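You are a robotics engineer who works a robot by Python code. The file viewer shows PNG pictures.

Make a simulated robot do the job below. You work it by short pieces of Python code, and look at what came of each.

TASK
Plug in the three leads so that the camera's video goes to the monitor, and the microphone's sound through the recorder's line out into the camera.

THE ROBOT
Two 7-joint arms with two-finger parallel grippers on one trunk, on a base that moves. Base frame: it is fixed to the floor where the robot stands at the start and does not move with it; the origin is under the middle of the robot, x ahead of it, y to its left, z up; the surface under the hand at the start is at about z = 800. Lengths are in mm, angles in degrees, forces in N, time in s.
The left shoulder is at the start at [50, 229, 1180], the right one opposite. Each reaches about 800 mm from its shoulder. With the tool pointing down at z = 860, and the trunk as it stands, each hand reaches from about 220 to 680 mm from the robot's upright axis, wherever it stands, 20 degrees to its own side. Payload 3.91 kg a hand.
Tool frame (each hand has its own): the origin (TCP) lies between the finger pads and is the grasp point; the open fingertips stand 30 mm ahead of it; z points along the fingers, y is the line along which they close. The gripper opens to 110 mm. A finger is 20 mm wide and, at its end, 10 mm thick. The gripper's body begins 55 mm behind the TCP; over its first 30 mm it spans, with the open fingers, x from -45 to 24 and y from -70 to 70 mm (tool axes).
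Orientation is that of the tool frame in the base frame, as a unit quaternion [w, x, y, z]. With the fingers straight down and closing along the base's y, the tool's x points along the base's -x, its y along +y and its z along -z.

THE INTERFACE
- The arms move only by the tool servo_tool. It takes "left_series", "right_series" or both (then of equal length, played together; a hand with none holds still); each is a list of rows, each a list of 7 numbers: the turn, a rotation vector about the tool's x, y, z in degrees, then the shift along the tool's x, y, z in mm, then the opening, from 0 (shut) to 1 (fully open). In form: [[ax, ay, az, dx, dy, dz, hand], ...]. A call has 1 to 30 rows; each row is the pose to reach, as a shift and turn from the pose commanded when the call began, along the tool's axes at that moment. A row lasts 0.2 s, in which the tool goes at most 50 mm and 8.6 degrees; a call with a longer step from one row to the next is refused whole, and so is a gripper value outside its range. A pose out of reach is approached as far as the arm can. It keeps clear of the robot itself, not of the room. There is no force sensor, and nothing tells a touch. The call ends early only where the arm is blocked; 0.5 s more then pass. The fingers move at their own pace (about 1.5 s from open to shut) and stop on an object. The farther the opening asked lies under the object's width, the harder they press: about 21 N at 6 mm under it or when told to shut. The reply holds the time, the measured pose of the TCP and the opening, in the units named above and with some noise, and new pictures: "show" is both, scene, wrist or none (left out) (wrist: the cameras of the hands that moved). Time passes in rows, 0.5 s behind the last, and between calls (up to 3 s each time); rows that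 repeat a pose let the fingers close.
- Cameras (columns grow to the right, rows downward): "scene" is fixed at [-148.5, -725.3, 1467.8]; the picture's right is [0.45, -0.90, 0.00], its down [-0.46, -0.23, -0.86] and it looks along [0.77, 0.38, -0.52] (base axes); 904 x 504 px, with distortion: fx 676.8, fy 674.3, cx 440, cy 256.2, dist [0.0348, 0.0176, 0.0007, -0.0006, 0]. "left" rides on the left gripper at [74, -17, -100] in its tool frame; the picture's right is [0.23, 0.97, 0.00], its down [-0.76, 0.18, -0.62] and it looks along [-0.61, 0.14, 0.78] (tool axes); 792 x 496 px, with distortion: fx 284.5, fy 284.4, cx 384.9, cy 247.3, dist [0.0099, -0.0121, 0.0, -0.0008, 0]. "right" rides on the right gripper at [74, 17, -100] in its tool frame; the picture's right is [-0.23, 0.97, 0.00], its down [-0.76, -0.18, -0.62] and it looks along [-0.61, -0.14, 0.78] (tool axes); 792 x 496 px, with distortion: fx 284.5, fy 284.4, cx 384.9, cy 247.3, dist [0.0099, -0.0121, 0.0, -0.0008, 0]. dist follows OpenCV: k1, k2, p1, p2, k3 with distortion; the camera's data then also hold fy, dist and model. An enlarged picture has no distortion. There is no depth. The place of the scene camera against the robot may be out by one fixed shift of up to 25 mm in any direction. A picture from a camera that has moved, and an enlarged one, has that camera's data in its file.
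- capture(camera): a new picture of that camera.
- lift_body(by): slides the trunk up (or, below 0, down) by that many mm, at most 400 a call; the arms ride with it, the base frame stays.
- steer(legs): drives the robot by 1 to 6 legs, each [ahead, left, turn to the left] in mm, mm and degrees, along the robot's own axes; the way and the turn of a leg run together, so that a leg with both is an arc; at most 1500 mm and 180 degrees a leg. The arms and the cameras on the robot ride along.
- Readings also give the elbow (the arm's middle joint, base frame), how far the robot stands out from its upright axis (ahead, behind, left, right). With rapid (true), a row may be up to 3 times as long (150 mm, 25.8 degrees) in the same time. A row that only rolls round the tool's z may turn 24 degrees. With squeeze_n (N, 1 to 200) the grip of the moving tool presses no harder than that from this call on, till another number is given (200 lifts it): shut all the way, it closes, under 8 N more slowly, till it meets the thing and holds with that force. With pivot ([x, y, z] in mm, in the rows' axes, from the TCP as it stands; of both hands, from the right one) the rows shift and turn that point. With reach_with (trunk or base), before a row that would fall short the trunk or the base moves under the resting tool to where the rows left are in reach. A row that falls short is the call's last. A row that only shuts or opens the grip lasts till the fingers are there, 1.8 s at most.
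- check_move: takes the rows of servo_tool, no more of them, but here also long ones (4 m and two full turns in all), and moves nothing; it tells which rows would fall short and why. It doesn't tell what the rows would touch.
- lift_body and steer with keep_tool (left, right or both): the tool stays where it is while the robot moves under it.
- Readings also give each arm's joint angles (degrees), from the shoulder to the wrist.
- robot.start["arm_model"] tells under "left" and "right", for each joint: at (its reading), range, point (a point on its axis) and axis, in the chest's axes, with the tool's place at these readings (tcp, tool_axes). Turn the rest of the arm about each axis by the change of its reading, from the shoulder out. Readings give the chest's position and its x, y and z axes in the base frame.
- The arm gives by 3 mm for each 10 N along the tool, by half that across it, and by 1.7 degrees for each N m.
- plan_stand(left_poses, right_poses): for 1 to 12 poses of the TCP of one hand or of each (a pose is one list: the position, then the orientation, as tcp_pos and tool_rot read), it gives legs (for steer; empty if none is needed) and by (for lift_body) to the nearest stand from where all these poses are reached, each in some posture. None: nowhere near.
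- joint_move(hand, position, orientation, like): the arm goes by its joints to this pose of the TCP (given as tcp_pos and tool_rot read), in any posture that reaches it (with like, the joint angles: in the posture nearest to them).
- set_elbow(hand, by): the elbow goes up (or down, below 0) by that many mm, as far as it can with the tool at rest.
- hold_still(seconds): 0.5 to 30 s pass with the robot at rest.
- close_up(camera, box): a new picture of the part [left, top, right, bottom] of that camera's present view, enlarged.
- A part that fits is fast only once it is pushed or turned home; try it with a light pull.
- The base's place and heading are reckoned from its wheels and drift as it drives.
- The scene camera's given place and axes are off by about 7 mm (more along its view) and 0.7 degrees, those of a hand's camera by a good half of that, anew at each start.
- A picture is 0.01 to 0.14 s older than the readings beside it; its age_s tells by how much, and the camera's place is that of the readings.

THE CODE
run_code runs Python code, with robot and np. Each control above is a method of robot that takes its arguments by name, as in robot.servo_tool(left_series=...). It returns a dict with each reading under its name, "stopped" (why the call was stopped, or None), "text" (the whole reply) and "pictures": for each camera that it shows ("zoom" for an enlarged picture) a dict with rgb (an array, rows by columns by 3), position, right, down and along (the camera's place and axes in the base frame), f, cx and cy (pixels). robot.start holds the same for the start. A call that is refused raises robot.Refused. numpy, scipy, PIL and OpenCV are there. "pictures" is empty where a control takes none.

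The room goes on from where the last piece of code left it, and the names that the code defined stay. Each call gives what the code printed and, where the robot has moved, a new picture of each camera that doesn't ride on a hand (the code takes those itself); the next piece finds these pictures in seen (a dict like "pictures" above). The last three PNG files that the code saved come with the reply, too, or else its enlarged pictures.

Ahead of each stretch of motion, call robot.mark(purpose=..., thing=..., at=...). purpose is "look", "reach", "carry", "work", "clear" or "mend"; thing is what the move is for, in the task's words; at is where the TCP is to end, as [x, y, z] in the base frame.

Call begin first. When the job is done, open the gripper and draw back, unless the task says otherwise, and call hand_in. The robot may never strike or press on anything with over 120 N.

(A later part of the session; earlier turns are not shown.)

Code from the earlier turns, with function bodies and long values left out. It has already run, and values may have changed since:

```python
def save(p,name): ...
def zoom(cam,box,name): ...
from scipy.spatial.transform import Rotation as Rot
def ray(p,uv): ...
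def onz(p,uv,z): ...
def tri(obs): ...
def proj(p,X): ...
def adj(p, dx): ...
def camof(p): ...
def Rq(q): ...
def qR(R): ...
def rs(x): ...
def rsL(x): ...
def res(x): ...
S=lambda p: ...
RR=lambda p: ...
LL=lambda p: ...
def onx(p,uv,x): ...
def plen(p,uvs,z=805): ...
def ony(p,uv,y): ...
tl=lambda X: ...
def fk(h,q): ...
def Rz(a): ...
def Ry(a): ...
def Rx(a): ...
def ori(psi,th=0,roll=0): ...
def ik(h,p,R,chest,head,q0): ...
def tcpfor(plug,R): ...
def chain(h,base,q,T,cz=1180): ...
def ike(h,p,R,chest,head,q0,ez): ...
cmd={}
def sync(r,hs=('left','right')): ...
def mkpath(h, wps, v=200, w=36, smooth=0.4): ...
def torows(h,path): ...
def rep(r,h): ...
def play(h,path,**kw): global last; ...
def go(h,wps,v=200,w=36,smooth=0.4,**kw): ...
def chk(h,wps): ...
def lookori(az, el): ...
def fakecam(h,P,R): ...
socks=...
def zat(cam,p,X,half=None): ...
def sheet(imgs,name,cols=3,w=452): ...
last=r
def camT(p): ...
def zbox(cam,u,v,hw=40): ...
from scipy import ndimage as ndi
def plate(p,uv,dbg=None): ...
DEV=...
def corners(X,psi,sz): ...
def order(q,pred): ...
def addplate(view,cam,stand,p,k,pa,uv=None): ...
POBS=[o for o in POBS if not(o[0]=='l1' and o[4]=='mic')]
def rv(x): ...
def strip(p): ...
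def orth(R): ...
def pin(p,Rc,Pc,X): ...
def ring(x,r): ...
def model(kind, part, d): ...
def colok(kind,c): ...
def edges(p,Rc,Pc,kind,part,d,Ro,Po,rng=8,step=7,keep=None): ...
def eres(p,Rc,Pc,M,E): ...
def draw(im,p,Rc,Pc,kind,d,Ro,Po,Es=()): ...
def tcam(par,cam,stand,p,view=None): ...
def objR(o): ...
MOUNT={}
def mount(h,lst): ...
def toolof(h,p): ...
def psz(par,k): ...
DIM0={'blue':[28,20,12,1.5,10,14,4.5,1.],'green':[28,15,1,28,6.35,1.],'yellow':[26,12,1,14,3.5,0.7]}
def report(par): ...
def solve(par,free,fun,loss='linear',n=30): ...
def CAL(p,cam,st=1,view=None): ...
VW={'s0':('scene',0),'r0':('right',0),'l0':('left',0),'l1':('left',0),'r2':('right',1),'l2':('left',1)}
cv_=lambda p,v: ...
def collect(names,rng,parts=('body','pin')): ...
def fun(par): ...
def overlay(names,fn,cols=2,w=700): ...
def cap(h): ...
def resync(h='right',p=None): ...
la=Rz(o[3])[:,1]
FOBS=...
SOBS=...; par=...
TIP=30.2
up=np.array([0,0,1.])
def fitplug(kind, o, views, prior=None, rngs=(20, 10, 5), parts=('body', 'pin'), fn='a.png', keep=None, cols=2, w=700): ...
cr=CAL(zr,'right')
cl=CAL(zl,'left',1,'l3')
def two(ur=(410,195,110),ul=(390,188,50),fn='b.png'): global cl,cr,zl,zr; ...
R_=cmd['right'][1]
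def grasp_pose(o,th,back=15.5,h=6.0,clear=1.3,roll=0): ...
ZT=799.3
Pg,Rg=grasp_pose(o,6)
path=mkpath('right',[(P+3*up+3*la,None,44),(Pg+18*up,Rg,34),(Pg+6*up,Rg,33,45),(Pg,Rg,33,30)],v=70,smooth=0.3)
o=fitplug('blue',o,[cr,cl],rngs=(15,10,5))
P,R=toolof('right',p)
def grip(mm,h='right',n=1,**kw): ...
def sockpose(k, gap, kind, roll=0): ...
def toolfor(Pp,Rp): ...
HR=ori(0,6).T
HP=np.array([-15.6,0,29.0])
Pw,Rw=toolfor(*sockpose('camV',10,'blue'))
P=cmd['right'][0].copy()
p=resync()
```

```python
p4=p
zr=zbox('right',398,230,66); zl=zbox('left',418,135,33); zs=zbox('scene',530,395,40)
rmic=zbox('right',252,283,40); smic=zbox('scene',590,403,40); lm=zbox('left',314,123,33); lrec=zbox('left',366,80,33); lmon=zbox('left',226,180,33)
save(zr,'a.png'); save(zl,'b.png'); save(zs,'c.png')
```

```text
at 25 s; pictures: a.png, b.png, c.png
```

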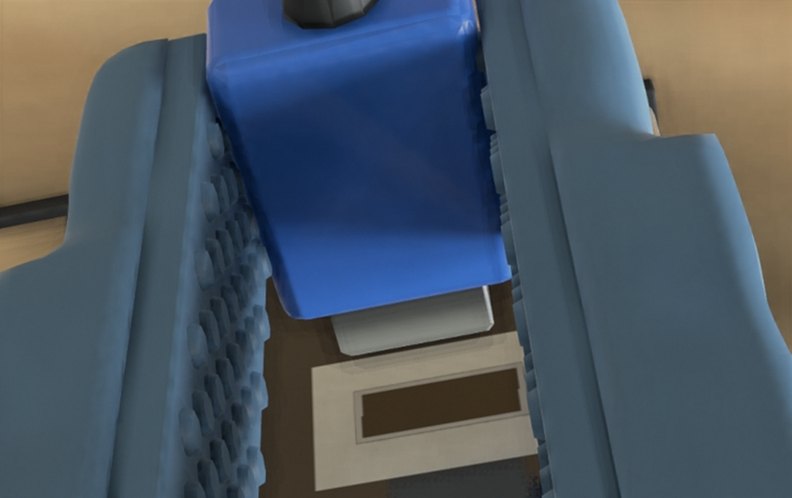

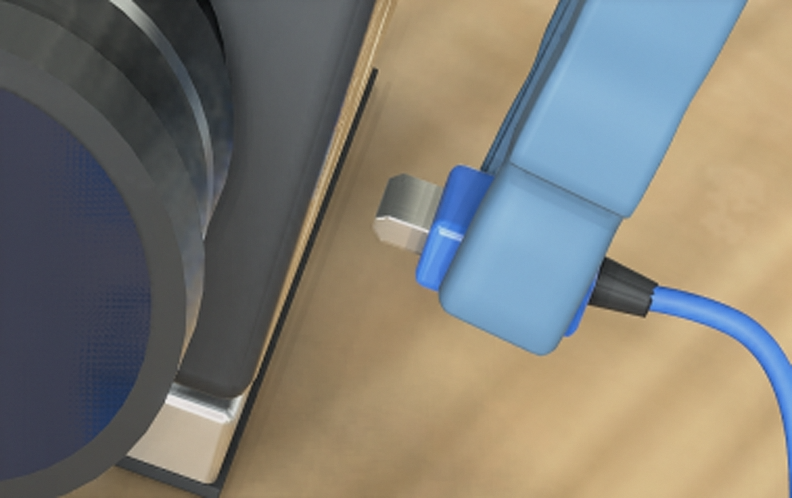

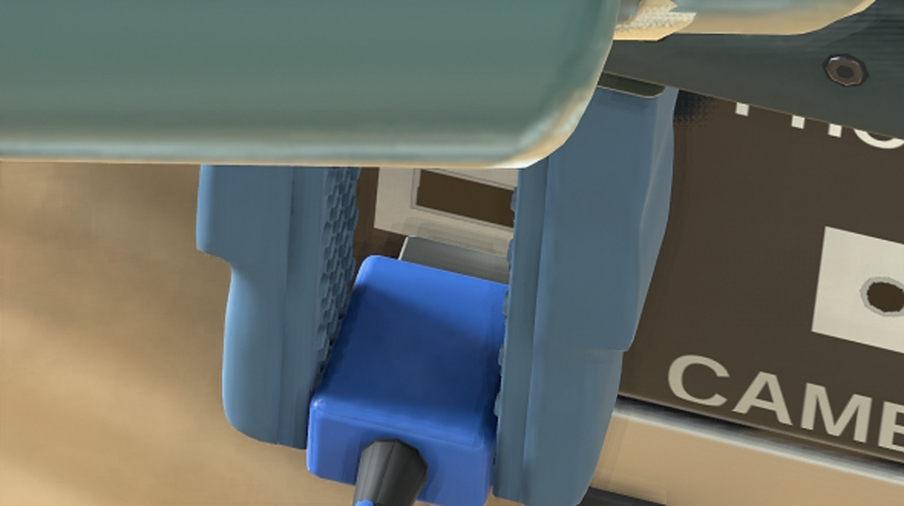

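```python
for k in socks: socks[k]=tuple(par[k])
def fun(par):
    r=[par['scene']/[14,14,14,.5,.5,.5],par['right']/[3,3,6,.3,.3,.3],par['left']/[3,3,6,.3,.3,.3],(par['fing']-[10,0.5,30])/[0.5,0.5,0.7]]
    for k in par:
        if k[:2]=='st': r.append(par[k]/[5,5,0.5])
        if k[0]=='v' : r.append(par[k]/[.5,.5,.5,.08,.08,.08])
        if k[0] in 'GY' and len(par[k])==6: r.append(par[k][5:]/0.1)
    for k in DIM0: r.append((par[k]-DIM0[k])/np.where(np.array(DIM0[k])<2,0.3,2))
    for a,b in[('monIn','monOut'),('recLine','recMic'),('recLine','recPh'),('camV','camPh'),('camV','camMic')]:
        d=par[a]-par[b]; r.append(np.array([d[2],d@Rz(par['h'+DEV[a]][0])[:,0]])/0.05)
    for view,cam,st,p,k,q in POBS:
        Rc,Pc=tcam(par,cam,st,p,view); r.append(np.nan_to_num((pin(p,Rc,Pc,corners(par[k],par['h'+DEV[k]][0],psz(par,k)+0))-q).ravel())/1.0)
    for view,cam,st,p,h,hp,sg,g,uv in FOBS:
        Rc,Pc=tcam(par,cam,st,p,None if cam==h else view); P,R=toolof(h,hp); f=par['fing']; X=P+R@np.array([sg[0]*f[0],sg[1]*(g+f[1]),f[2]])
        if st==0: w=par['st0']; c0=np.array([500,-400,0.]); X=Rz(w[2])@(X-c0)+c0+[w[0],w[1],0]
        r.append((pin(p,Rc,Pc,X)[0]-uv)/(2.5 if cam==h else 5))
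    for view,cam,st,p,name,kind,part,E in SOBS:
        if len(E)==0: continue
        Rc,Pc=tcam(par,cam,st,p,view); o=par[name]; r.append(eres(p,Rc,Pc,model(kind,part,par[kind])@objR(o).T+o[:3],E)/(3.0 if part=='body' else 5.0))
    return np.concatenate(r)
ST=1
def newview(v,cam,items):
    VW[v]=(cam,ST); par['v'+v]=np.zeros(6)
    for it in items:
        if len(it)==2: addplate(v,cam,ST,it[0],it[1],CAL(it[0],cam,ST))
        else: POBS.append((v,cam,ST,strip(it[0]),it[1],np.array(it[2],float)))
nan=(np.nan,np.nan)
print([proj(CAL(zr,'right'),X) for X in corners(par['camV'],par['hcam'][0],psz(par,'camV'))])
newview('r4','right',[(rmic,'camMic'),(zr,'camV',[nan,(315,491),(311.5,366.5),nan])])
newview('l4','left',[(lm,'mic'),(lrec,'recLine'),(lmon,'monOut')])
addplate('s0','scene',0,smic,'camMic',CAL(smic,'scene')); addplate('s0','scene',0,smic,'camPh',CAL(smic,'scene'))
allfree=[k for k in par if k!='yellow']
par,sd,r0=solve(par,allfree,fun,'soft',3); print((r0**2).sum(),len(r0))
for k in['right','left','camV','hcam','vr4','vl4']: print(k,par[k],sd[k])
for view,cam,st,pp,k,q in POBS[-7:]:
    print(view,k,(pin(pp,*tcam(par,cam,st,pp,view),corners(par[k],par['h'+DEV[k]][0],psz(par,k)))-q).ravel().round(1))
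cr=cv_(zr,'r4'); cl=cv_(zl,'l4'); cs_=CAL(zs,'scene')
P,R=toolof('right',p4)
def ovec(Pp,Rp): return np.r_[Pp,Rot.from_matrix(Rp).as_euler('ZYX',degrees=True)]
o0=ovec(P+R@HP,R@HR); print(o0)
o=fitplug('blue',o0,[cr,cl,cs_],prior=[3,3,3,1.5,2,1.5],rngs=(20,10,6,4),keep=[lambda x:True,lambda x:x[0]<478 or x[0]>565,lambda x:x[0]<505],w=792)
def offs(o,k,kind):
    Rs=Rz(par['h'+DEV[k]][0]); l=par[kind][4 if kind=='blue' else 3]; d=Rs.T@(o[:3]+l*objR(o)[:,0]-par[k]); print('tip-socket (ahead,left,up)',d,'yaw',round(o[3]-par['h'+DEV[k]][0],2),'pitch(down+)',round(o[4],2),'roll',round(o[5],2)); return d
offs(o,'camV','blue'); print('in tool',R.T@(o[:3]-P))
```

```text
[array([561.63, 436.54]), array([291.47, 482.05]), array([289.68, 359.34]), array([540.94, 314.39])]
387.01681931133805 3202
right [-4.03 -1.71  5.41 -0.09 -0.02  0.03] [0.22 0.31 0.58 0.07 0.07 0.06]
left [-1.11  2.65 -7.3   0.5  -0.03  0.16] [0.24 0.34 0.71 0.05 0.06 0.07]
camV [ 506.87 -542.06  843.38] [0.32 0.4  0.5 ]
hcam [6.67] [0.09]
vr4 [-0.49 -0.62 -0.11  0.01  0.   -0.1 ] [0.38 0.4  0.34 0.06 0.07 0.07]
vl4 [ 0.24 -0.69 -0.16 -0.03 -0.02  0.08] [0.42 0.32 0.42 0.04 0.06 0.05]
r4 camMic [-0.2 -0.5 -0.4 -0.4  0.   0.4  0.3  0.2]
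r4 camV [ nan  nan  0.1 -0.4  0.1  1.   nan  nan]
l4 mic [ 0.1 -0.2 -0.1 -0.1 -0.5 -0.1 -0.7  0. ]
l4 recLine [ 0.  -0.2  0.  -0.2  0.1  0.2 -0.   0.5]
l4 monOut [ 0.6 -0.3 -0.4  0.3 -0.2  0.3  0.7 -0.3]
s0 camMic [ 0.   0.2 -0.   0.3  0.  -0.1  0.1 -0.1]
s0 camPh [ 0.1  0.1  0.1  0.2  0.1 -0.1  0.1 -0.2]
[ 490.39 -543.69  841.95    6.86    0.24   -0.01]
fit [ 488.01 -544.72  843.92    5.98   -0.12   -1.28] sd [0.05 0.05 0.05 0.15 0.22 0.33] rms 0.55 239
tip-socket (ahead,left,up) [-10.12  -0.56   0.56] yaw -0.69 pitch(down+) -0.12 roll -1.28
in tool [-13.33  -0.73  26.79]
at 25 s; pictures: a.png
```

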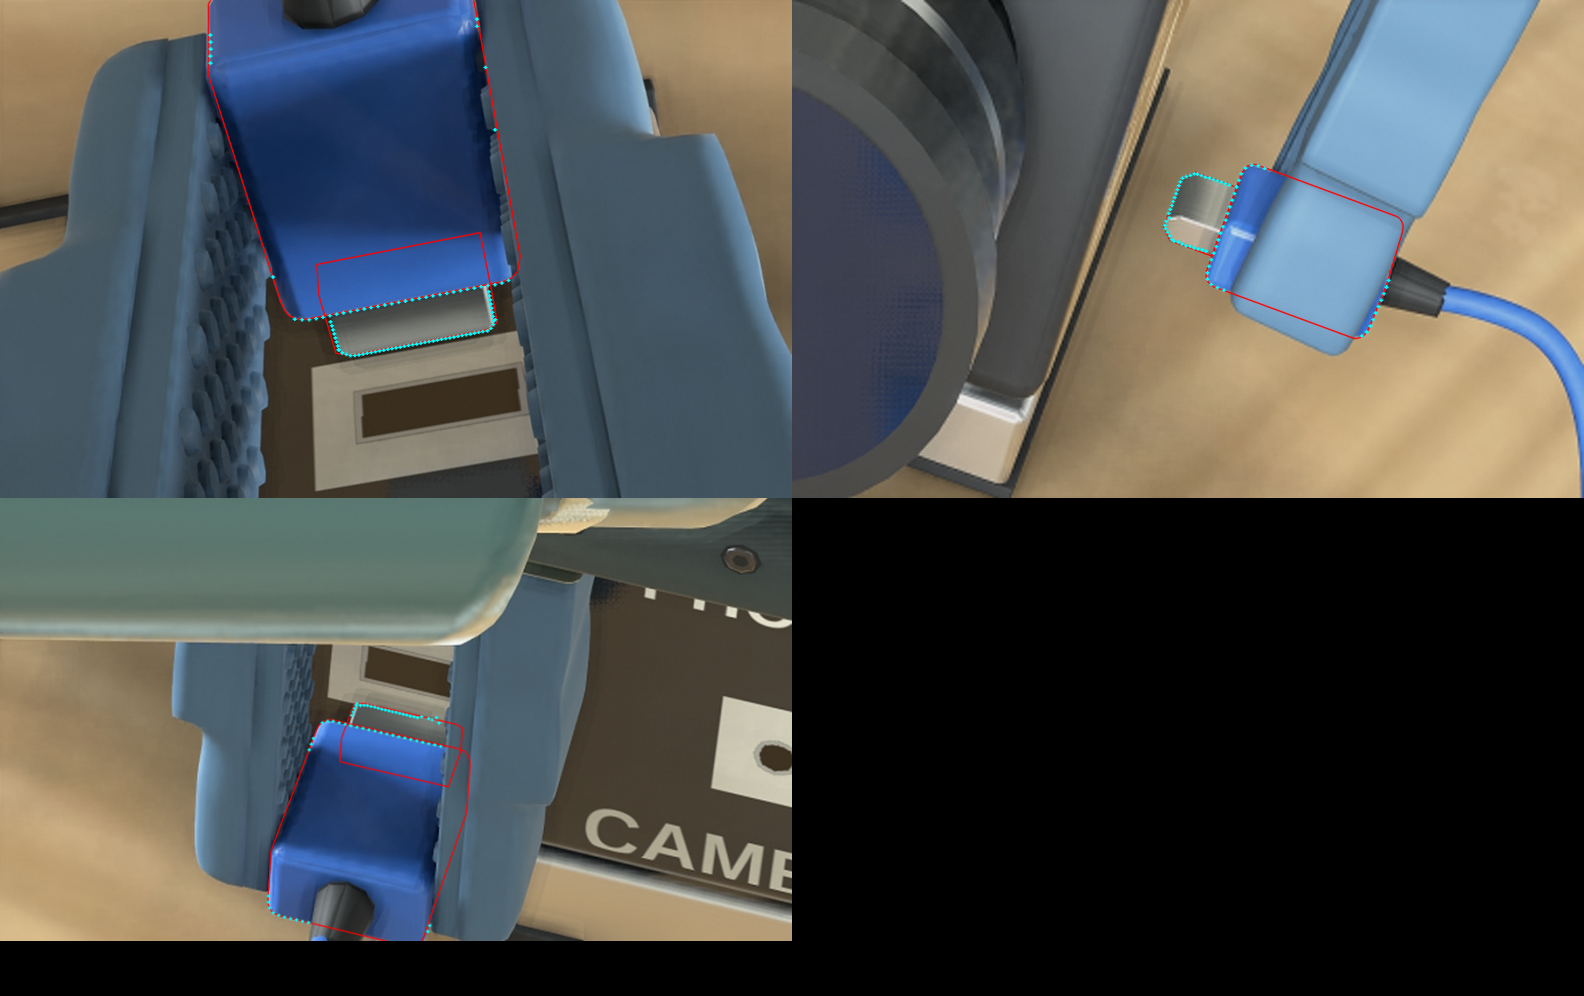

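```python
def tooldelta(o,Pp,Rp):
    D=Rp@objR(o).T; P,R,_=cmd['right']; return Pp+D@(P-o[:3]),D@R
def plugnow(o,pa,pb):
    # carry a plug pose along with the hand, from picture pa to picture pb
    Pa,Ra=toolof('right',pa); Pb,Rb=toolof('right',pb); D=Rb@Ra.T; return ovec(Pb+D@(o[:3]-Pa),D@objR(o))
def locate(v):
    global par
    q,s_,r0=solve(par,['v'+v],fun,'soft',3); par=q; print('view',v,par['v'+v])
Pw,Rw=tooldelta(o,*sockpose('camV',2.0,'blue'))
robot.mark(purpose='carry',thing='blue video lead to the camera VIDEO OUT',at=Pw.tolist())
go('right',[(Pw,Rw,None)],v=18,smooth=0.2)
p5=resync()
zr=zbox('right',398,220,66); zl=zbox('left',418,135,33); zs=zbox('scene',530,392,40); rmic=zbox('right',246,272,40); lm=zbox('left',314,123,33); lrec=zbox('left',366,80,33); lmon=zbox('left',226,180,33)
newview('r5','right',[(rmic,'camMic')]); newview('l5','left',[(lm,'mic'),(lrec,'recLine'),(lmon,'monOut')]); locate('r5'); locate('l5')
cr=cv_(zr,'r5'); cl=cv_(zl,'l5'); cs_=CAL(zs,'scene')
o=fitplug('blue',plugnow(o,p4,p5),[cr,cl,cs_],prior=[3,3,3,1.,1,1.],rngs=(14,8,4),keep=[lambda x:True,lambda x:x[0]<430 or x[0]>520,lambda x:x[0]<505],w=792)
offs(o,'camV','blue')
```

```text
right t 26.2 pos [ 477.3 -545.9  869.6] err [-2.93 -0.65  0.87] roterr [-0.24 -0.41  0.08] grip 20.3 q [83.3, 60.6, -109.3, 125.8, -113.1, 68.2, -117.2] chest [122.1, -318.7, 1183.5] stopped None
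resync right [ 479.74 -546.44  870.19] d [-0.49 -1.19  1.46] [-0.2  -0.37  0.07]
view r5 [-0.13  0.38 -1.24  0.05  0.03  0.01]
view l5 [ 0.27 -0.57 -0.21 -0.03 -0.01  0.09]
fit [ 496.4  -543.44  843.45    6.48   -0.11   -0.28] sd [0.05 0.05 0.05 0.14 0.19 0.31] rms 0.45 243
tip-socket (ahead,left,up) [-1.64 -0.19  0.08] yaw -0.19 pitch(down+) -0.11 roll -0.28
at 26 s; pictures: scene, a.png
```

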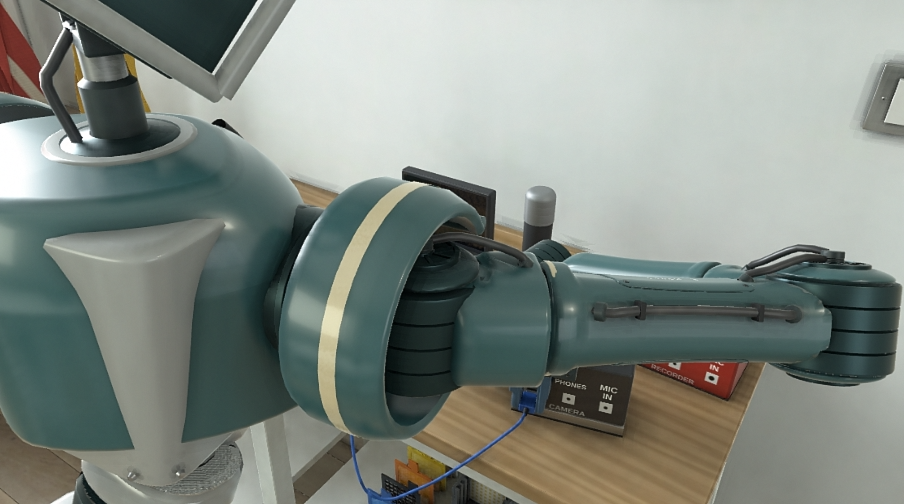

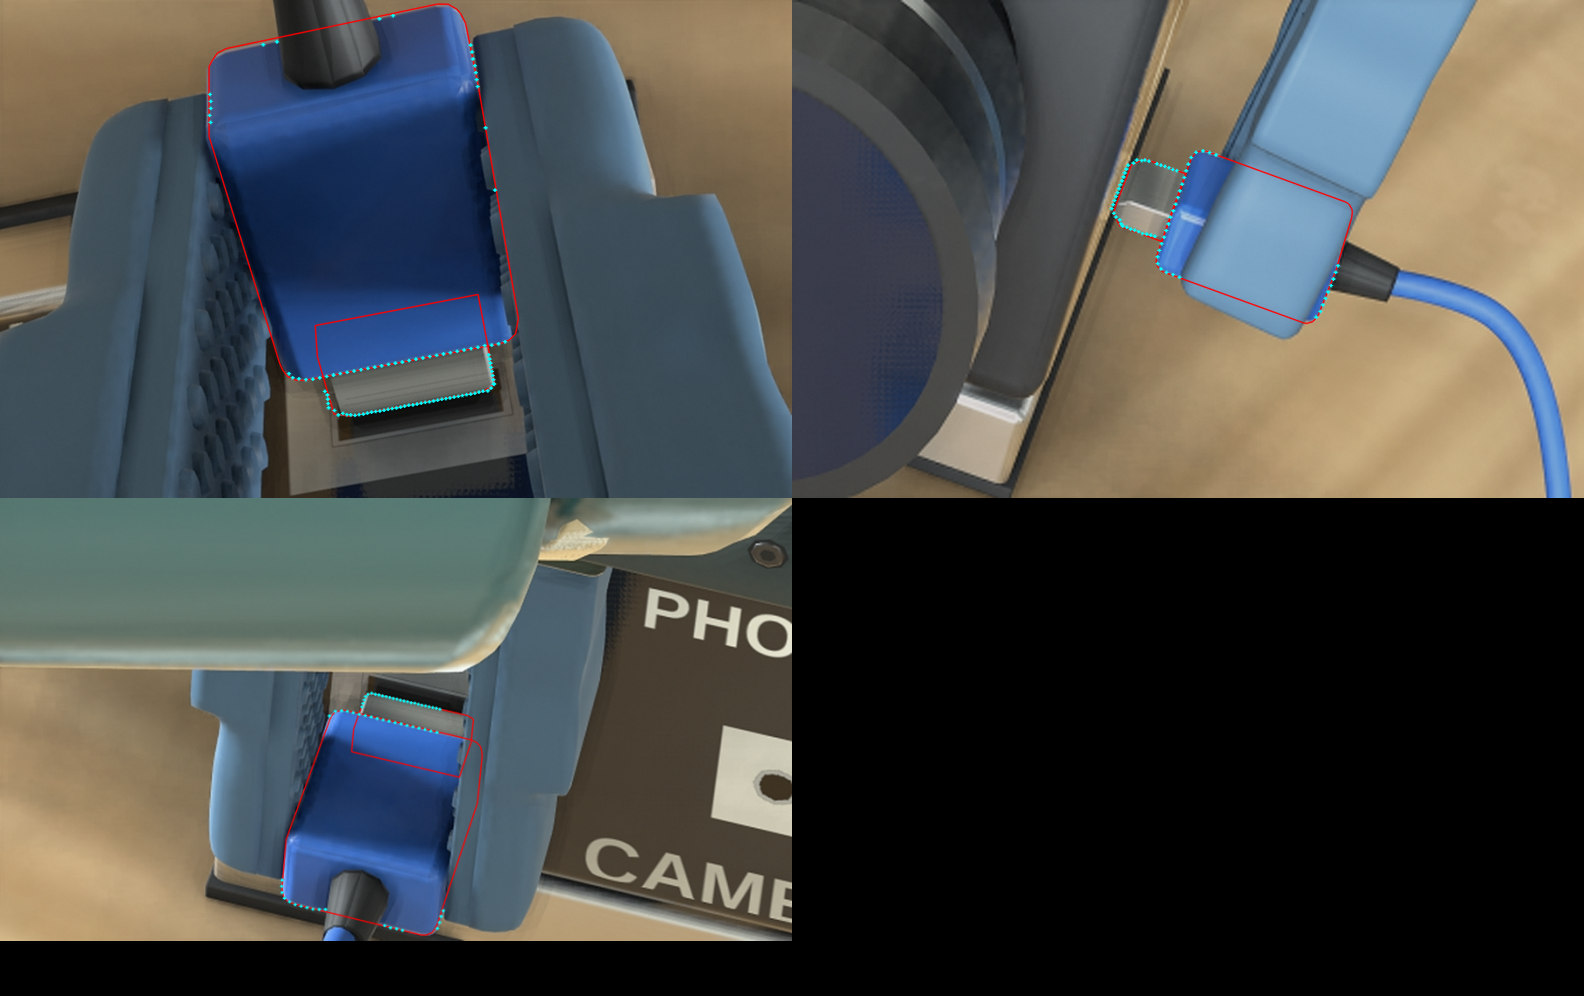

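```python
Pw,Rw=tooldelta(o,*sockpose('camV',-8.9-2.0,'blue'))
robot.mark(purpose='work',thing='blue video lead into the camera VIDEO OUT',at=Pw.tolist())
go('right',[(Pw,Rw,None)],v=14,smooth=0.2)
p6=cap('right'); print(toolof('right',p6)[0]-cmd['right'][0])
zr=zbox('right',398,220,66); zl=zbox('left',418,135,33); zs=zbox('scene',530,390,40); smic=zbox('scene',590,403,40)
def platechk(z,k,cam='scene',view=None):
    c=CAL(z,cam,ST,view); pred=np.array([proj(c,X) for X in corners(par[k],par['h'+DEV[k]][0],psz(par,k))]); q=plate(z,pred.mean(0))
    print(k,'plate shift px',None if q is None else (order(q,pred)-pred).mean(0),'mm/px',round(np.linalg.norm(par[k]-c['position'])/c['f'],3))
platechk(smic,'camMic')
lm=zbox('left',314,123,33); lrec=zbox('left',366,80,33); lmon=zbox('left',226,180,33); newview('l6','left',[(lm,'mic'),(lrec,'recLine'),(lmon,'monOut')]); locate('l6')
cl=cv_(zl,'l6'); cs_=CAL(zs,'scene')
o6=fitplug('blue',ovec(*sockpose('camV',-8.5,'blue')),[cl,cs_],prior=[3,3,3,1.,1,1.],rngs=(14,8,4),parts=('body',),keep=[lambda x:x[0]<385 or x[0]>480,lambda x:x[0]<505],w=792)
offs(o6,'camV','blue'); sheet([zr['rgb'],zl['rgb']],'b.png',2,792)
```

```text
right t 27.6 pos [ 484.5 -545.2  869.4] err [-7.75 -0.2  -0.75] roterr [ 0.2   0.78 -0.27] grip 20.3 q [83.4, 59.9, -108.7, 123.8, -110.9, 67.9, -119.0] chest [120.7, -319.1, 1185.1] stopped None
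[-6.34  0.1   0.3 ]
camMic plate shift px [-0.04 -0.14] mm/px 0.121
view l6 [-0.08  0.6  -0.42  0.07  0.07 -0.  ]
fit [ 507.7  -541.88  843.83    6.68    0.14    0.55] sd [0.17 0.18 0.19 0.9  0.97 0.8 ] rms 0.43 21
tip-socket (ahead,left,up) [9.77 0.08 0.42] yaw 0.01 pitch(down+) 0.14 roll 0.55
at 28 s; pictures: scene, a.png, b.png
```

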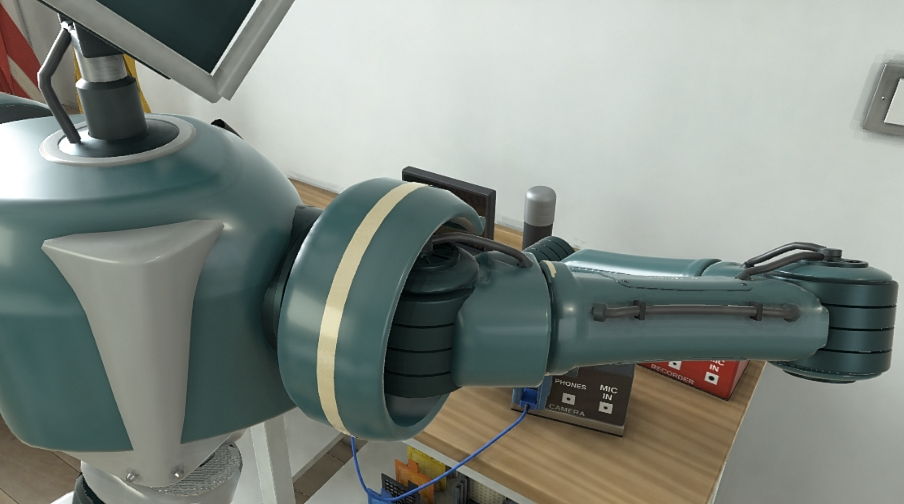

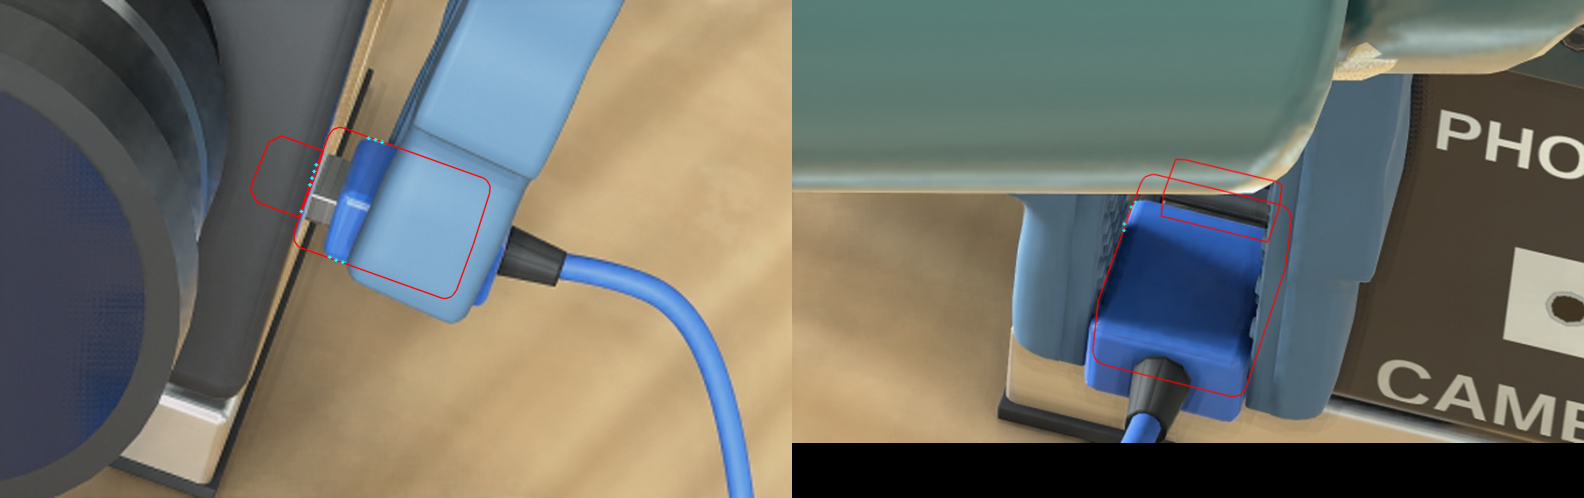

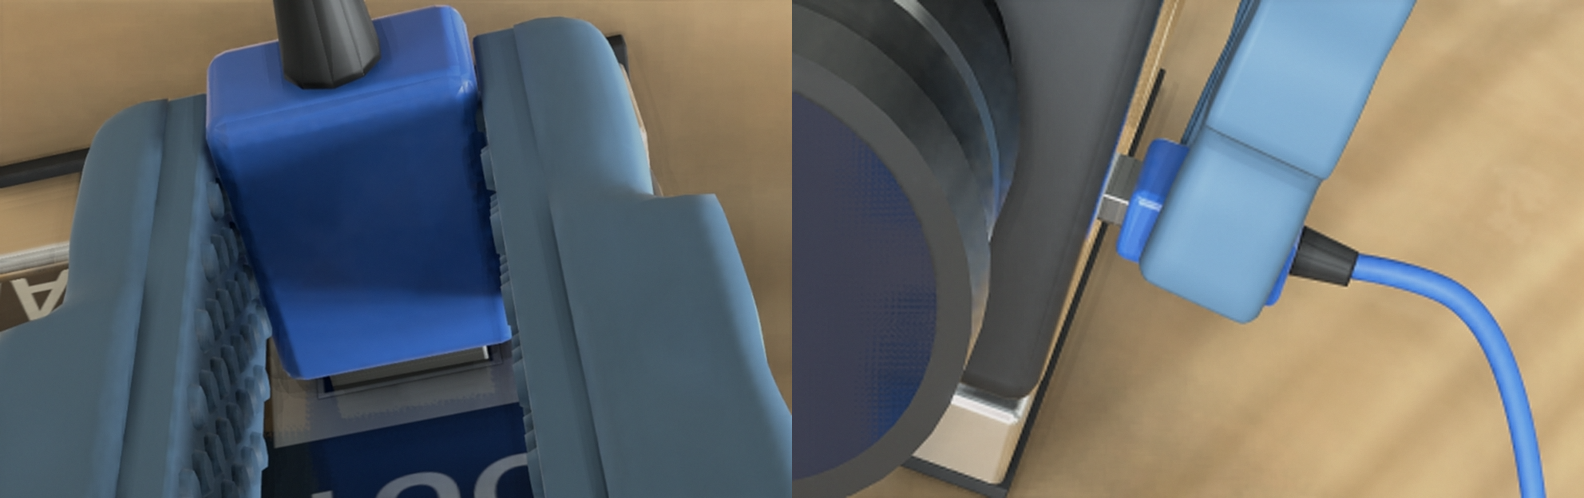

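```python
rmic=zbox('right',241,262,40); newview('r6','right',[(rmic,'camMic')]); locate('r6'); cr=cv_(zr,'r6')
o6=fitplug('blue',ovec(*sockpose('camV',-3.5,'blue')),[cr,cl,cs_],prior=[3,3,3,1.,1.5,1.],rngs=(10,6,4),parts=('body',),keep=[lambda x:True,lambda x:325<x[0]<390 or x[0]>478,lambda x:x[0]<505],w=792)
offs(o6,'camV','blue')
def truetool(v,p):
    Rc,Pc=tcam(par,'right',ST,p,v); m=par['right']; Rn=Rc@rv(m[3:]).T; Pn=Pc-Rn@m[:3]; R=Rn@MOUNT['right'][0].T; return Pn-R@MOUNT['right'][1],R
for v,pp,oo in[('r5',p5,o),('r6',p6,o6)]:
    P,R=truetool(v,pp); print(P,R.T@(oo[:3]-P),np.degrees(Rot.from_matrix(R.T@objR(oo)@HR.T).as_rotvec()))
print(last['text'])
```

```text
view r6 [-0.01 -0.29 -1.03  0.03  0.01 -0.01]
fit [ 502.53 -542.37  843.55    6.62    1.35    0.33] sd [0.06 0.07 0.08 0.2  0.29 0.36] rms 0.44 127
tip-socket (ahead,left,up) [ 4.58  0.19 -0.05] yaw -0.05 pitch(down+) 1.35 roll 0.33
[ 479.57 -545.96  868.91] [-14.27  -0.23  27.09] [ 1.49 -0.13  1.01]
[ 485.89 -545.16  869.41] [-14.43  -0.17  27.3 ] [1.4  0.59 0.83]
clock: 27.6
left_tcp_pos: [438.3, -105.0, 1033.9]
left_tool_rot: [0.359, 0.642, -0.467, 0.491]
left_grip_width: 110.1
left_joint angles: [59.1, 98.9, -85.1, 132.5, -9.3, 34.1, -106.7]
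left_elbow: [146.8, 219.0, 1200.3]
right_tcp_pos: [484.5, -545.2, 869.4]
right_tool_rot: [0.044, -0.065, 0.997, 0.017]
right_grip_width: 20.3
right_joint angles: [83.4, 59.9, -108.7, 123.8, -110.9, 67.9, -119.0]
right_elbow: [339.8, -806.4, 1156.7]
right joints allow a turn about the tool's z of: [300.0, -50.0]
trunk travel left (down, up): [-401.0, 102.0]
robot x, y, heading: [124.5, -318.3, 0.1]
stands out: [405.0, 295.0, 600.0, 553.0]
chest position: [120.7, -319.1, 1185.1]
chest axes: [[1.0, -0.0026, 0.0012], [0.0026, 1.0, 0.0002], [-0.0012, -0.0002, 1.0]]
at 28 s; pictures: a.png
```

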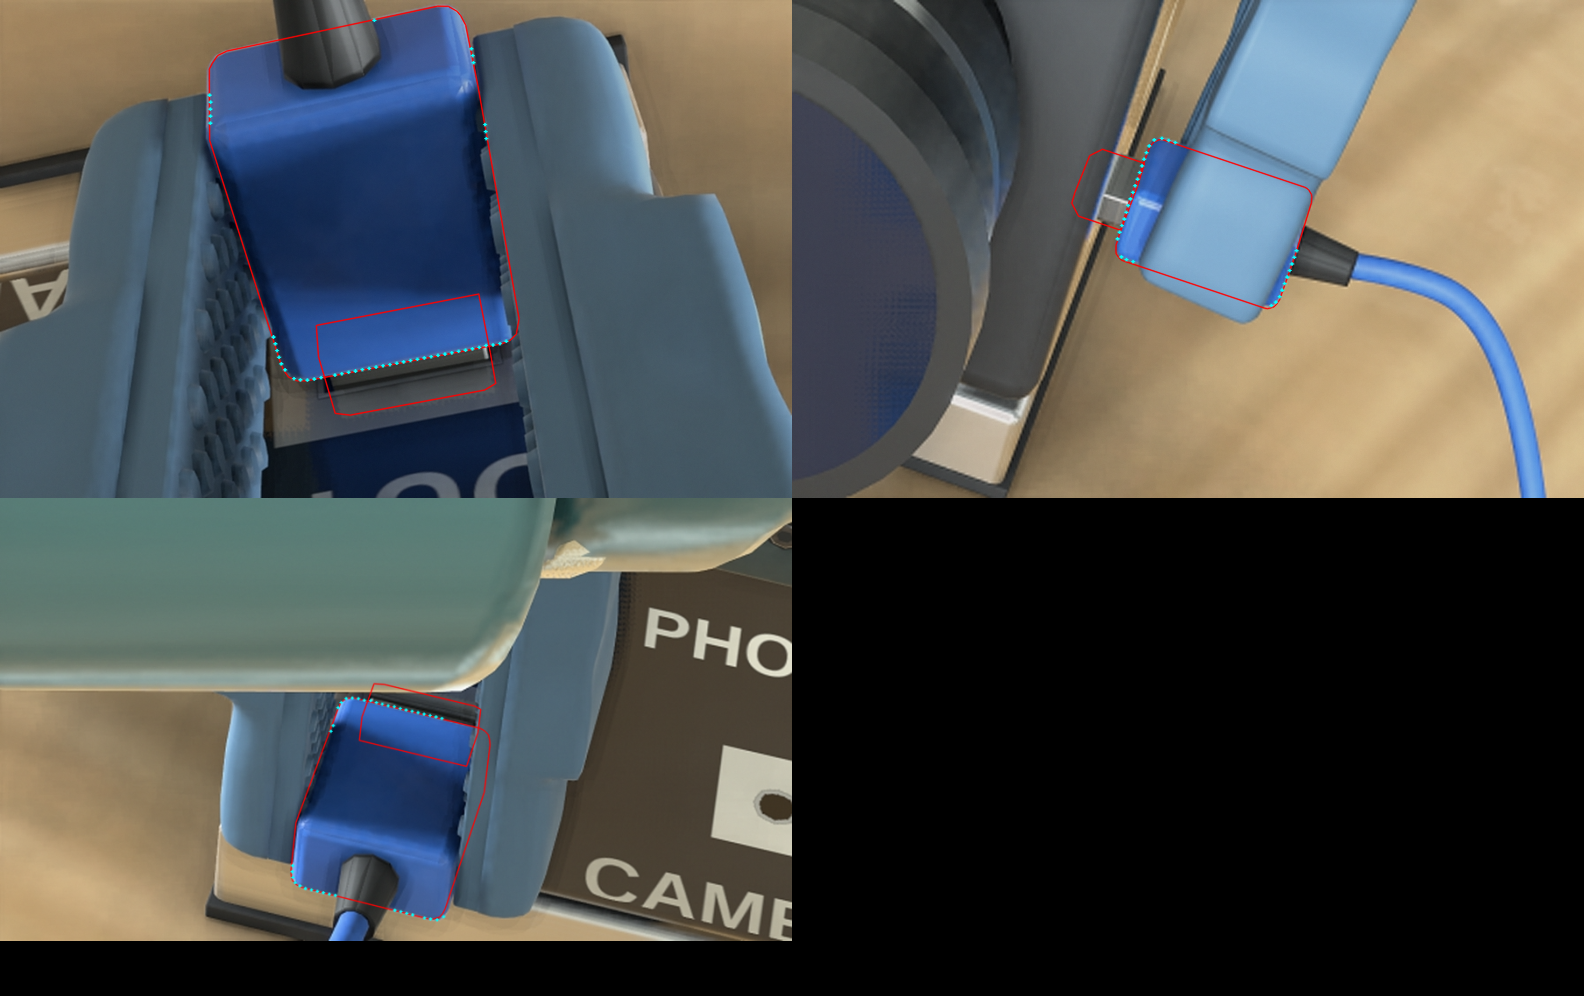

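```python
def push(k,d,dpitch=0,dz=0,dy=0,dyaw=0,v=12,pivot=None):
    Rs=Rz(par['h'+DEV[k]][0]); D=Rs@Rz(dyaw)@Ry(dpitch)@Rs.T; P,R,_=cmd['right']; c=par[k] if pivot is None else pivot
    return (c+D@(P-c)+Rs@[d,dy,dz],D@R,None,v)
wp=push('camV',6,-1.2)
robot.mark(purpose='work',thing='blue video lead into the camera VIDEO OUT',at=wp[0].tolist())
go('right',[wp],smooth=0.2)
def lview(v):
    lm=zbox('left',314,123,33); lrec=zbox('left',366,80,33); lmon=zbox('left',226,180,33); newview(v,'left',[(lm,'mic'),(lrec,'recLine'),(lmon,'monOut')]); locate(v)
p7=cap('right'); print(toolof('right',p7)[0]-cmd['right'][0])
zr=zbox('right',398,220,66); zl=zbox('left',418,135,33); zs=zbox('scene',530,390,40); smic=zbox('scene',590,403,40); platechk(smic,'camMic')
sheet([zr['rgb'],zl['rgb']],'b.png',2,792)
```

```text
right t 28.6 pos [ 486.9 -545.7  870.6] err [-10.76  -1.33   0.77] roterr [-0.12  1.5  -0.51] grip 20.3 q [83.3, 59.3, -108.5, 123.2, -111.2, 68.0, -118.8] chest [120.2, -319.1, 1185.1] stopped None
[-8.92 -0.53  0.11]
camMic plate shift px [-0.08 -0.18] mm/px 0.121
at 29 s; pictures: scene, b.png
```

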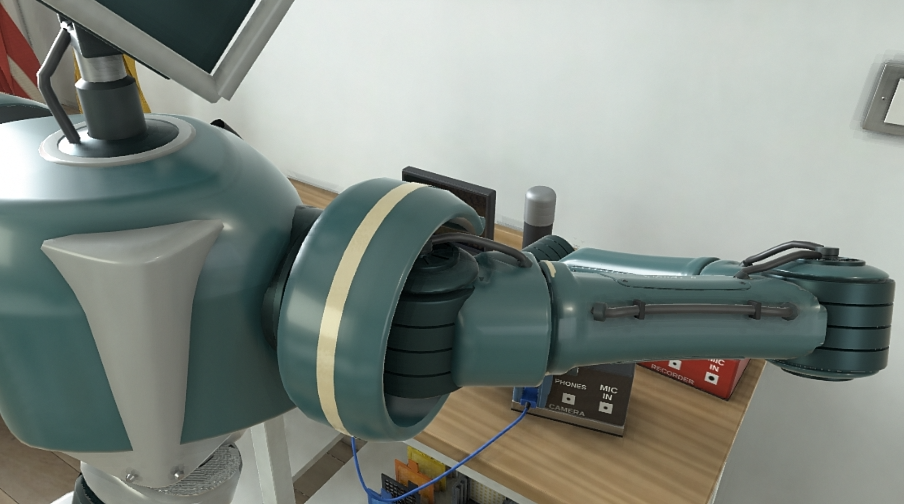

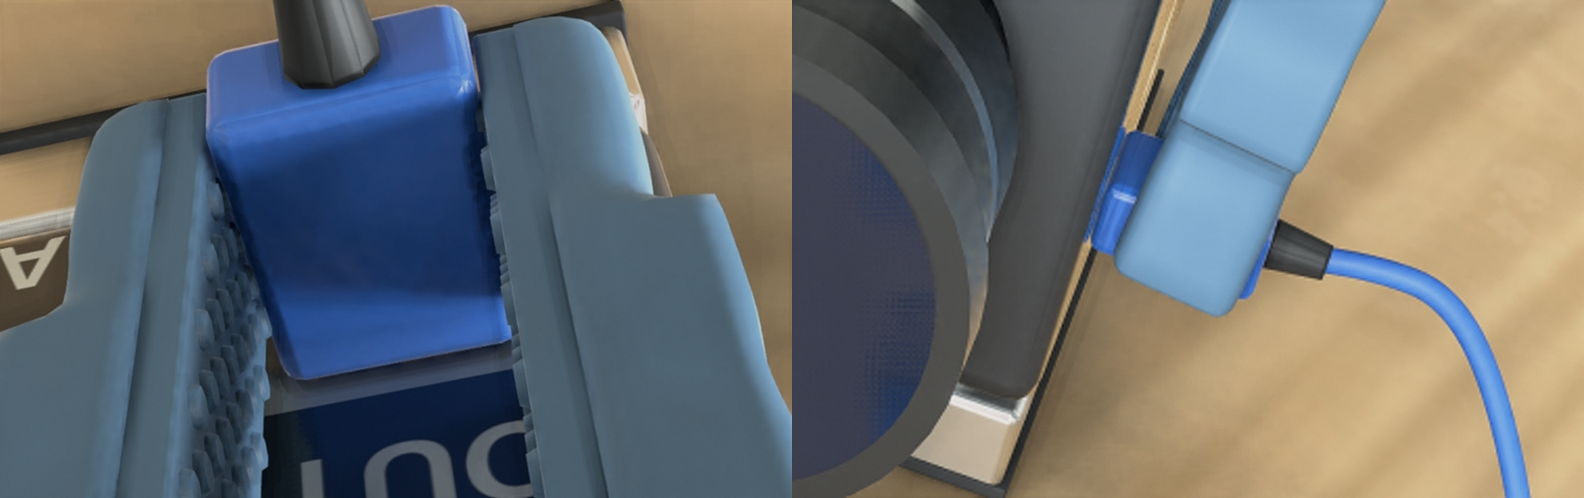

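```python
lview('l7'); cl=cv_(zl,'l7'); cs_=CAL(zs,'scene'); rmic=zbox('right',238,255,40); newview('r7','right',[(rmic,'camMic')]); locate('r7'); cr=cv_(zr,'r7')
kp=[lambda x:True,lambda x:x[0]>440 or (x[0]<370 and (x[1]<140 or x[1]>245)),lambda x:x[0]<505]
o7=fitplug('blue',ovec(*sockpose('camV',-8.6,'blue')),[cr,cl,cs_],prior=[3,3,3,1.,1.5,1.],rngs=(8,6,4),parts=('body',),keep=kp,w=792,fn=None)
offs(o7,'camV','blue')
wp=push('camV',-10.3,1.2,v=16)
robot.mark(purpose='work',thing='blue video lead in the camera VIDEO OUT (light pull)',at=wp[0].tolist())
go('right',[wp],smooth=0.2)
p8=cap('right'); print(toolof('right',p8)[0]-cmd['right'][0])
zr=zbox('right',398,220,66); zl=zbox('left',418,135,33); zs=zbox('scene',530,390,40)
lview('l8'); cl=cv_(zl,'l8'); cs_=CAL(zs,'scene'); rmic=zbox('right',238,255,40); newview('r8','right',[(rmic,'camMic')]); locate('r8'); cr=cv_(zr,'r8')
o8=fitplug('blue',o7,[cr,cl,cs_],prior=[3,3,3,1.,1.5,1.],rngs=(10,6,4),parts=('body',),keep=kp,w=792)
offs(o8,'camV','blue')
```

```text
view l7 [-0.04  0.57 -0.48  0.08  0.06  0.  ]
view r7 [ 0.91  0.28 -0.83  0.07 -0.02  0.05]
fit [ 506.5  -542.03  843.41    5.96    1.55   -0.24] sd [0.08 0.1  0.12 0.25 0.35 0.44] rms 0.9 74
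tip-socket (ahead,left,up) [ 8.55 -0.04 -0.21] yaw -0.71 pitch(down+) 1.55 roll -0.24
right t 29.6 pos [ 486.7 -545.8  870.5] err [-1.28 -0.3   0.47] roterr [ 0.15 -0.03 -0.51] grip 20.3 q [83.2, 59.9, -108.5, 123.9, -111.9, 67.8, -118.5] chest [123.2, -318.7, 1183.8] stopped None
[ 1.16 -0.17 -0.73]
view l8 [ 0.26  0.38 -0.51  0.05  0.03  0.07]
view r8 [ 0.58  0.72 -0.39  0.05 -0.03  0.04]
fit [ 506.59 -542.02  843.56    6.51    0.59    1.04] sd [0.08 0.08 0.11 0.21 0.38 0.41] rms 0.73 73
tip-socket (ahead,left,up) [8.65 0.04 0.09] yaw -0.16 pitch(down+) 0.59 roll 1.04
at 30 s; pictures: scene, a.png
```

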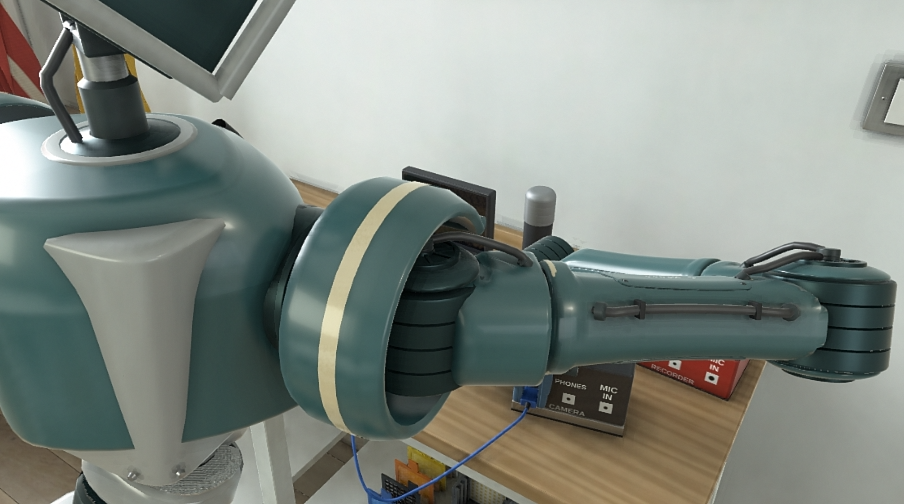

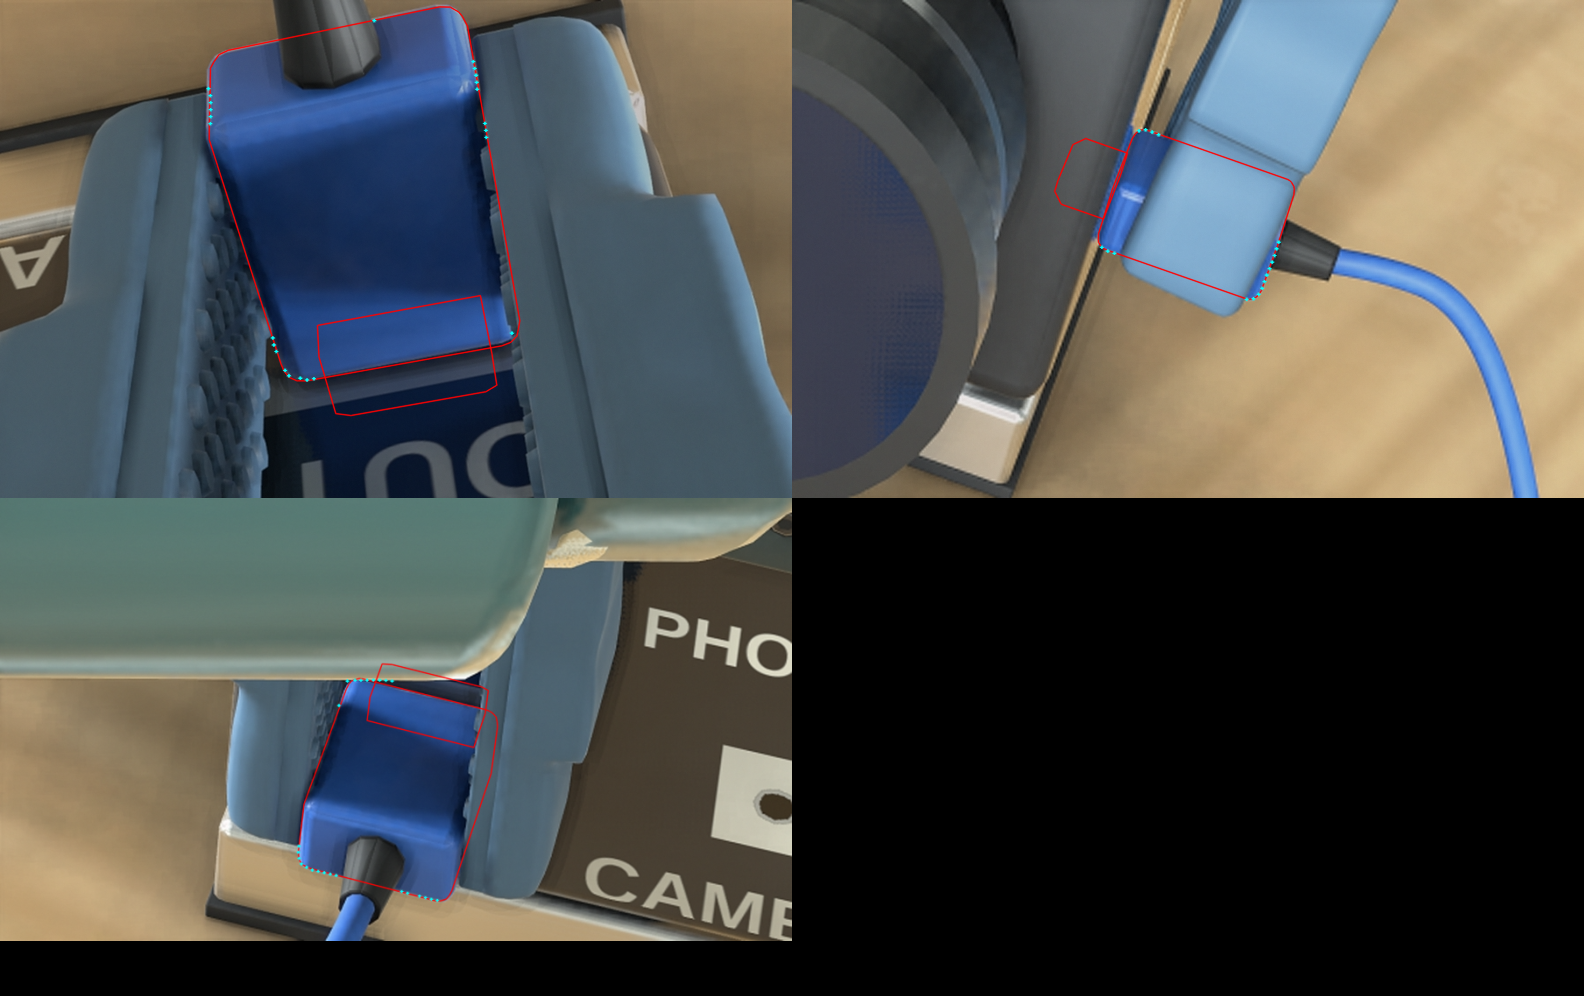

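```python
p=cap('right'); save(p,'c.png')
m=(colok('blue',np.asarray(p['rgb']).astype(float))>0.55); m[:,:520]=0; m=ndi.binary_opening(m,iterations=4); yy,xx=np.nonzero(m); print(xx.mean(),yy.mean())
zr=zbox('right',xx.mean(),yy.mean(),66); zl=zbox('left',358,180,33); cr=cv_(zr,'r8'); cl=cv_(zl,'l8')
sheet([zr['rgb'],zl['rgb']],'b.png',2,792)
zc=zbox('left',370,215,130); save(zc,'a.png')
```

```text
630.6691936595452 215.8463128876637
at 30 s; pictures: c.png, b.png, a.png
```

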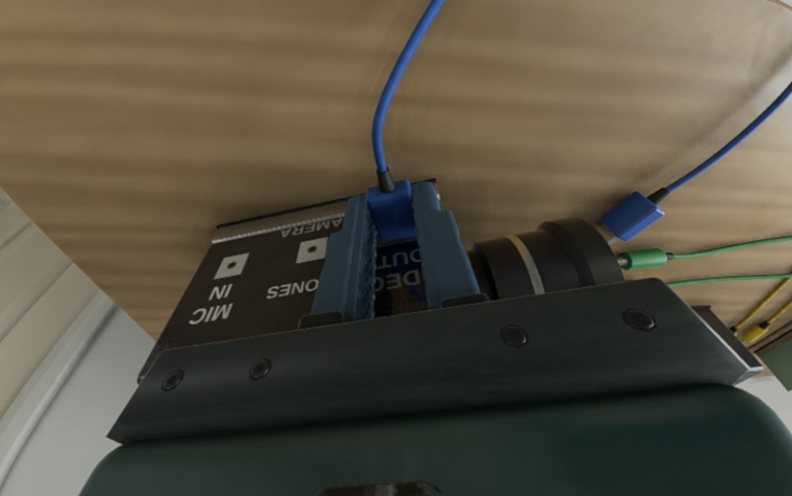

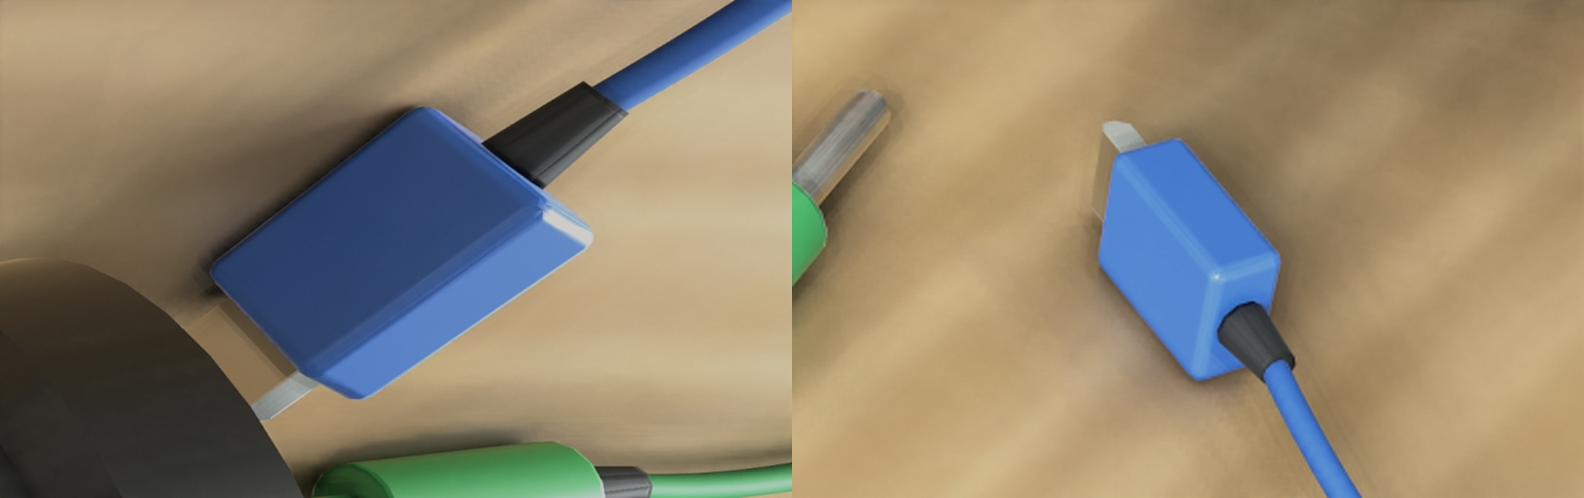

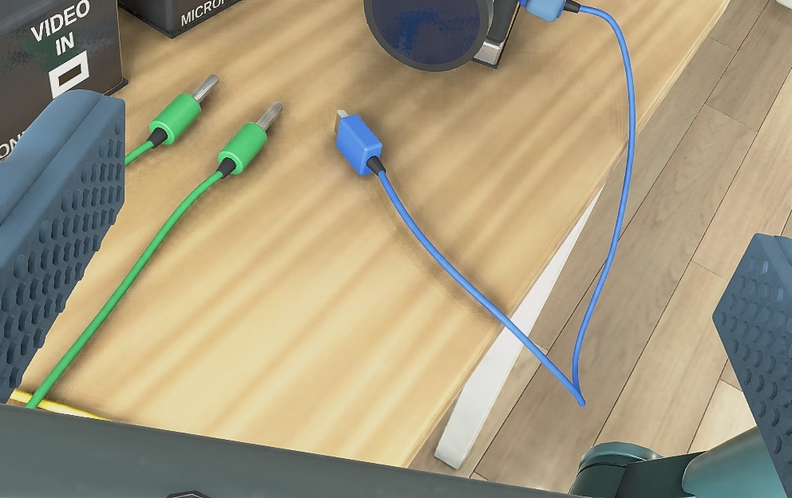

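```python
cb=tri([(cr,(610,98)),(cl,(1279-792,368))]); print(cb)
oB=fitplug('blue',np.r_[cb[0]+38*Rz(-43)[:,0],-43,0,90],[cr,cl],rngs=(40,20,10,5),parts=('body',),w=792)
sc=robot.capture(camera='scene')['pictures']['scene']
print('apex',tri([(cv_(zc,'l8'),(583,403)),(CAL(sc,'scene'),(375,499))]))
```

```text
(array([ 524.4 , -368.34,  810.34]), array([0.07, 0.07]))
fit [ 556.25 -389.34  809.94  -33.29   -0.35   90.37] sd [0.05 0.06 0.06 0.25 0.22 0.43] rms 0.38 165
apex (array([ 362.63, -374.59,  693.69]), array([1.79, 1.79]))
at 30 s; pictures: a.png
```

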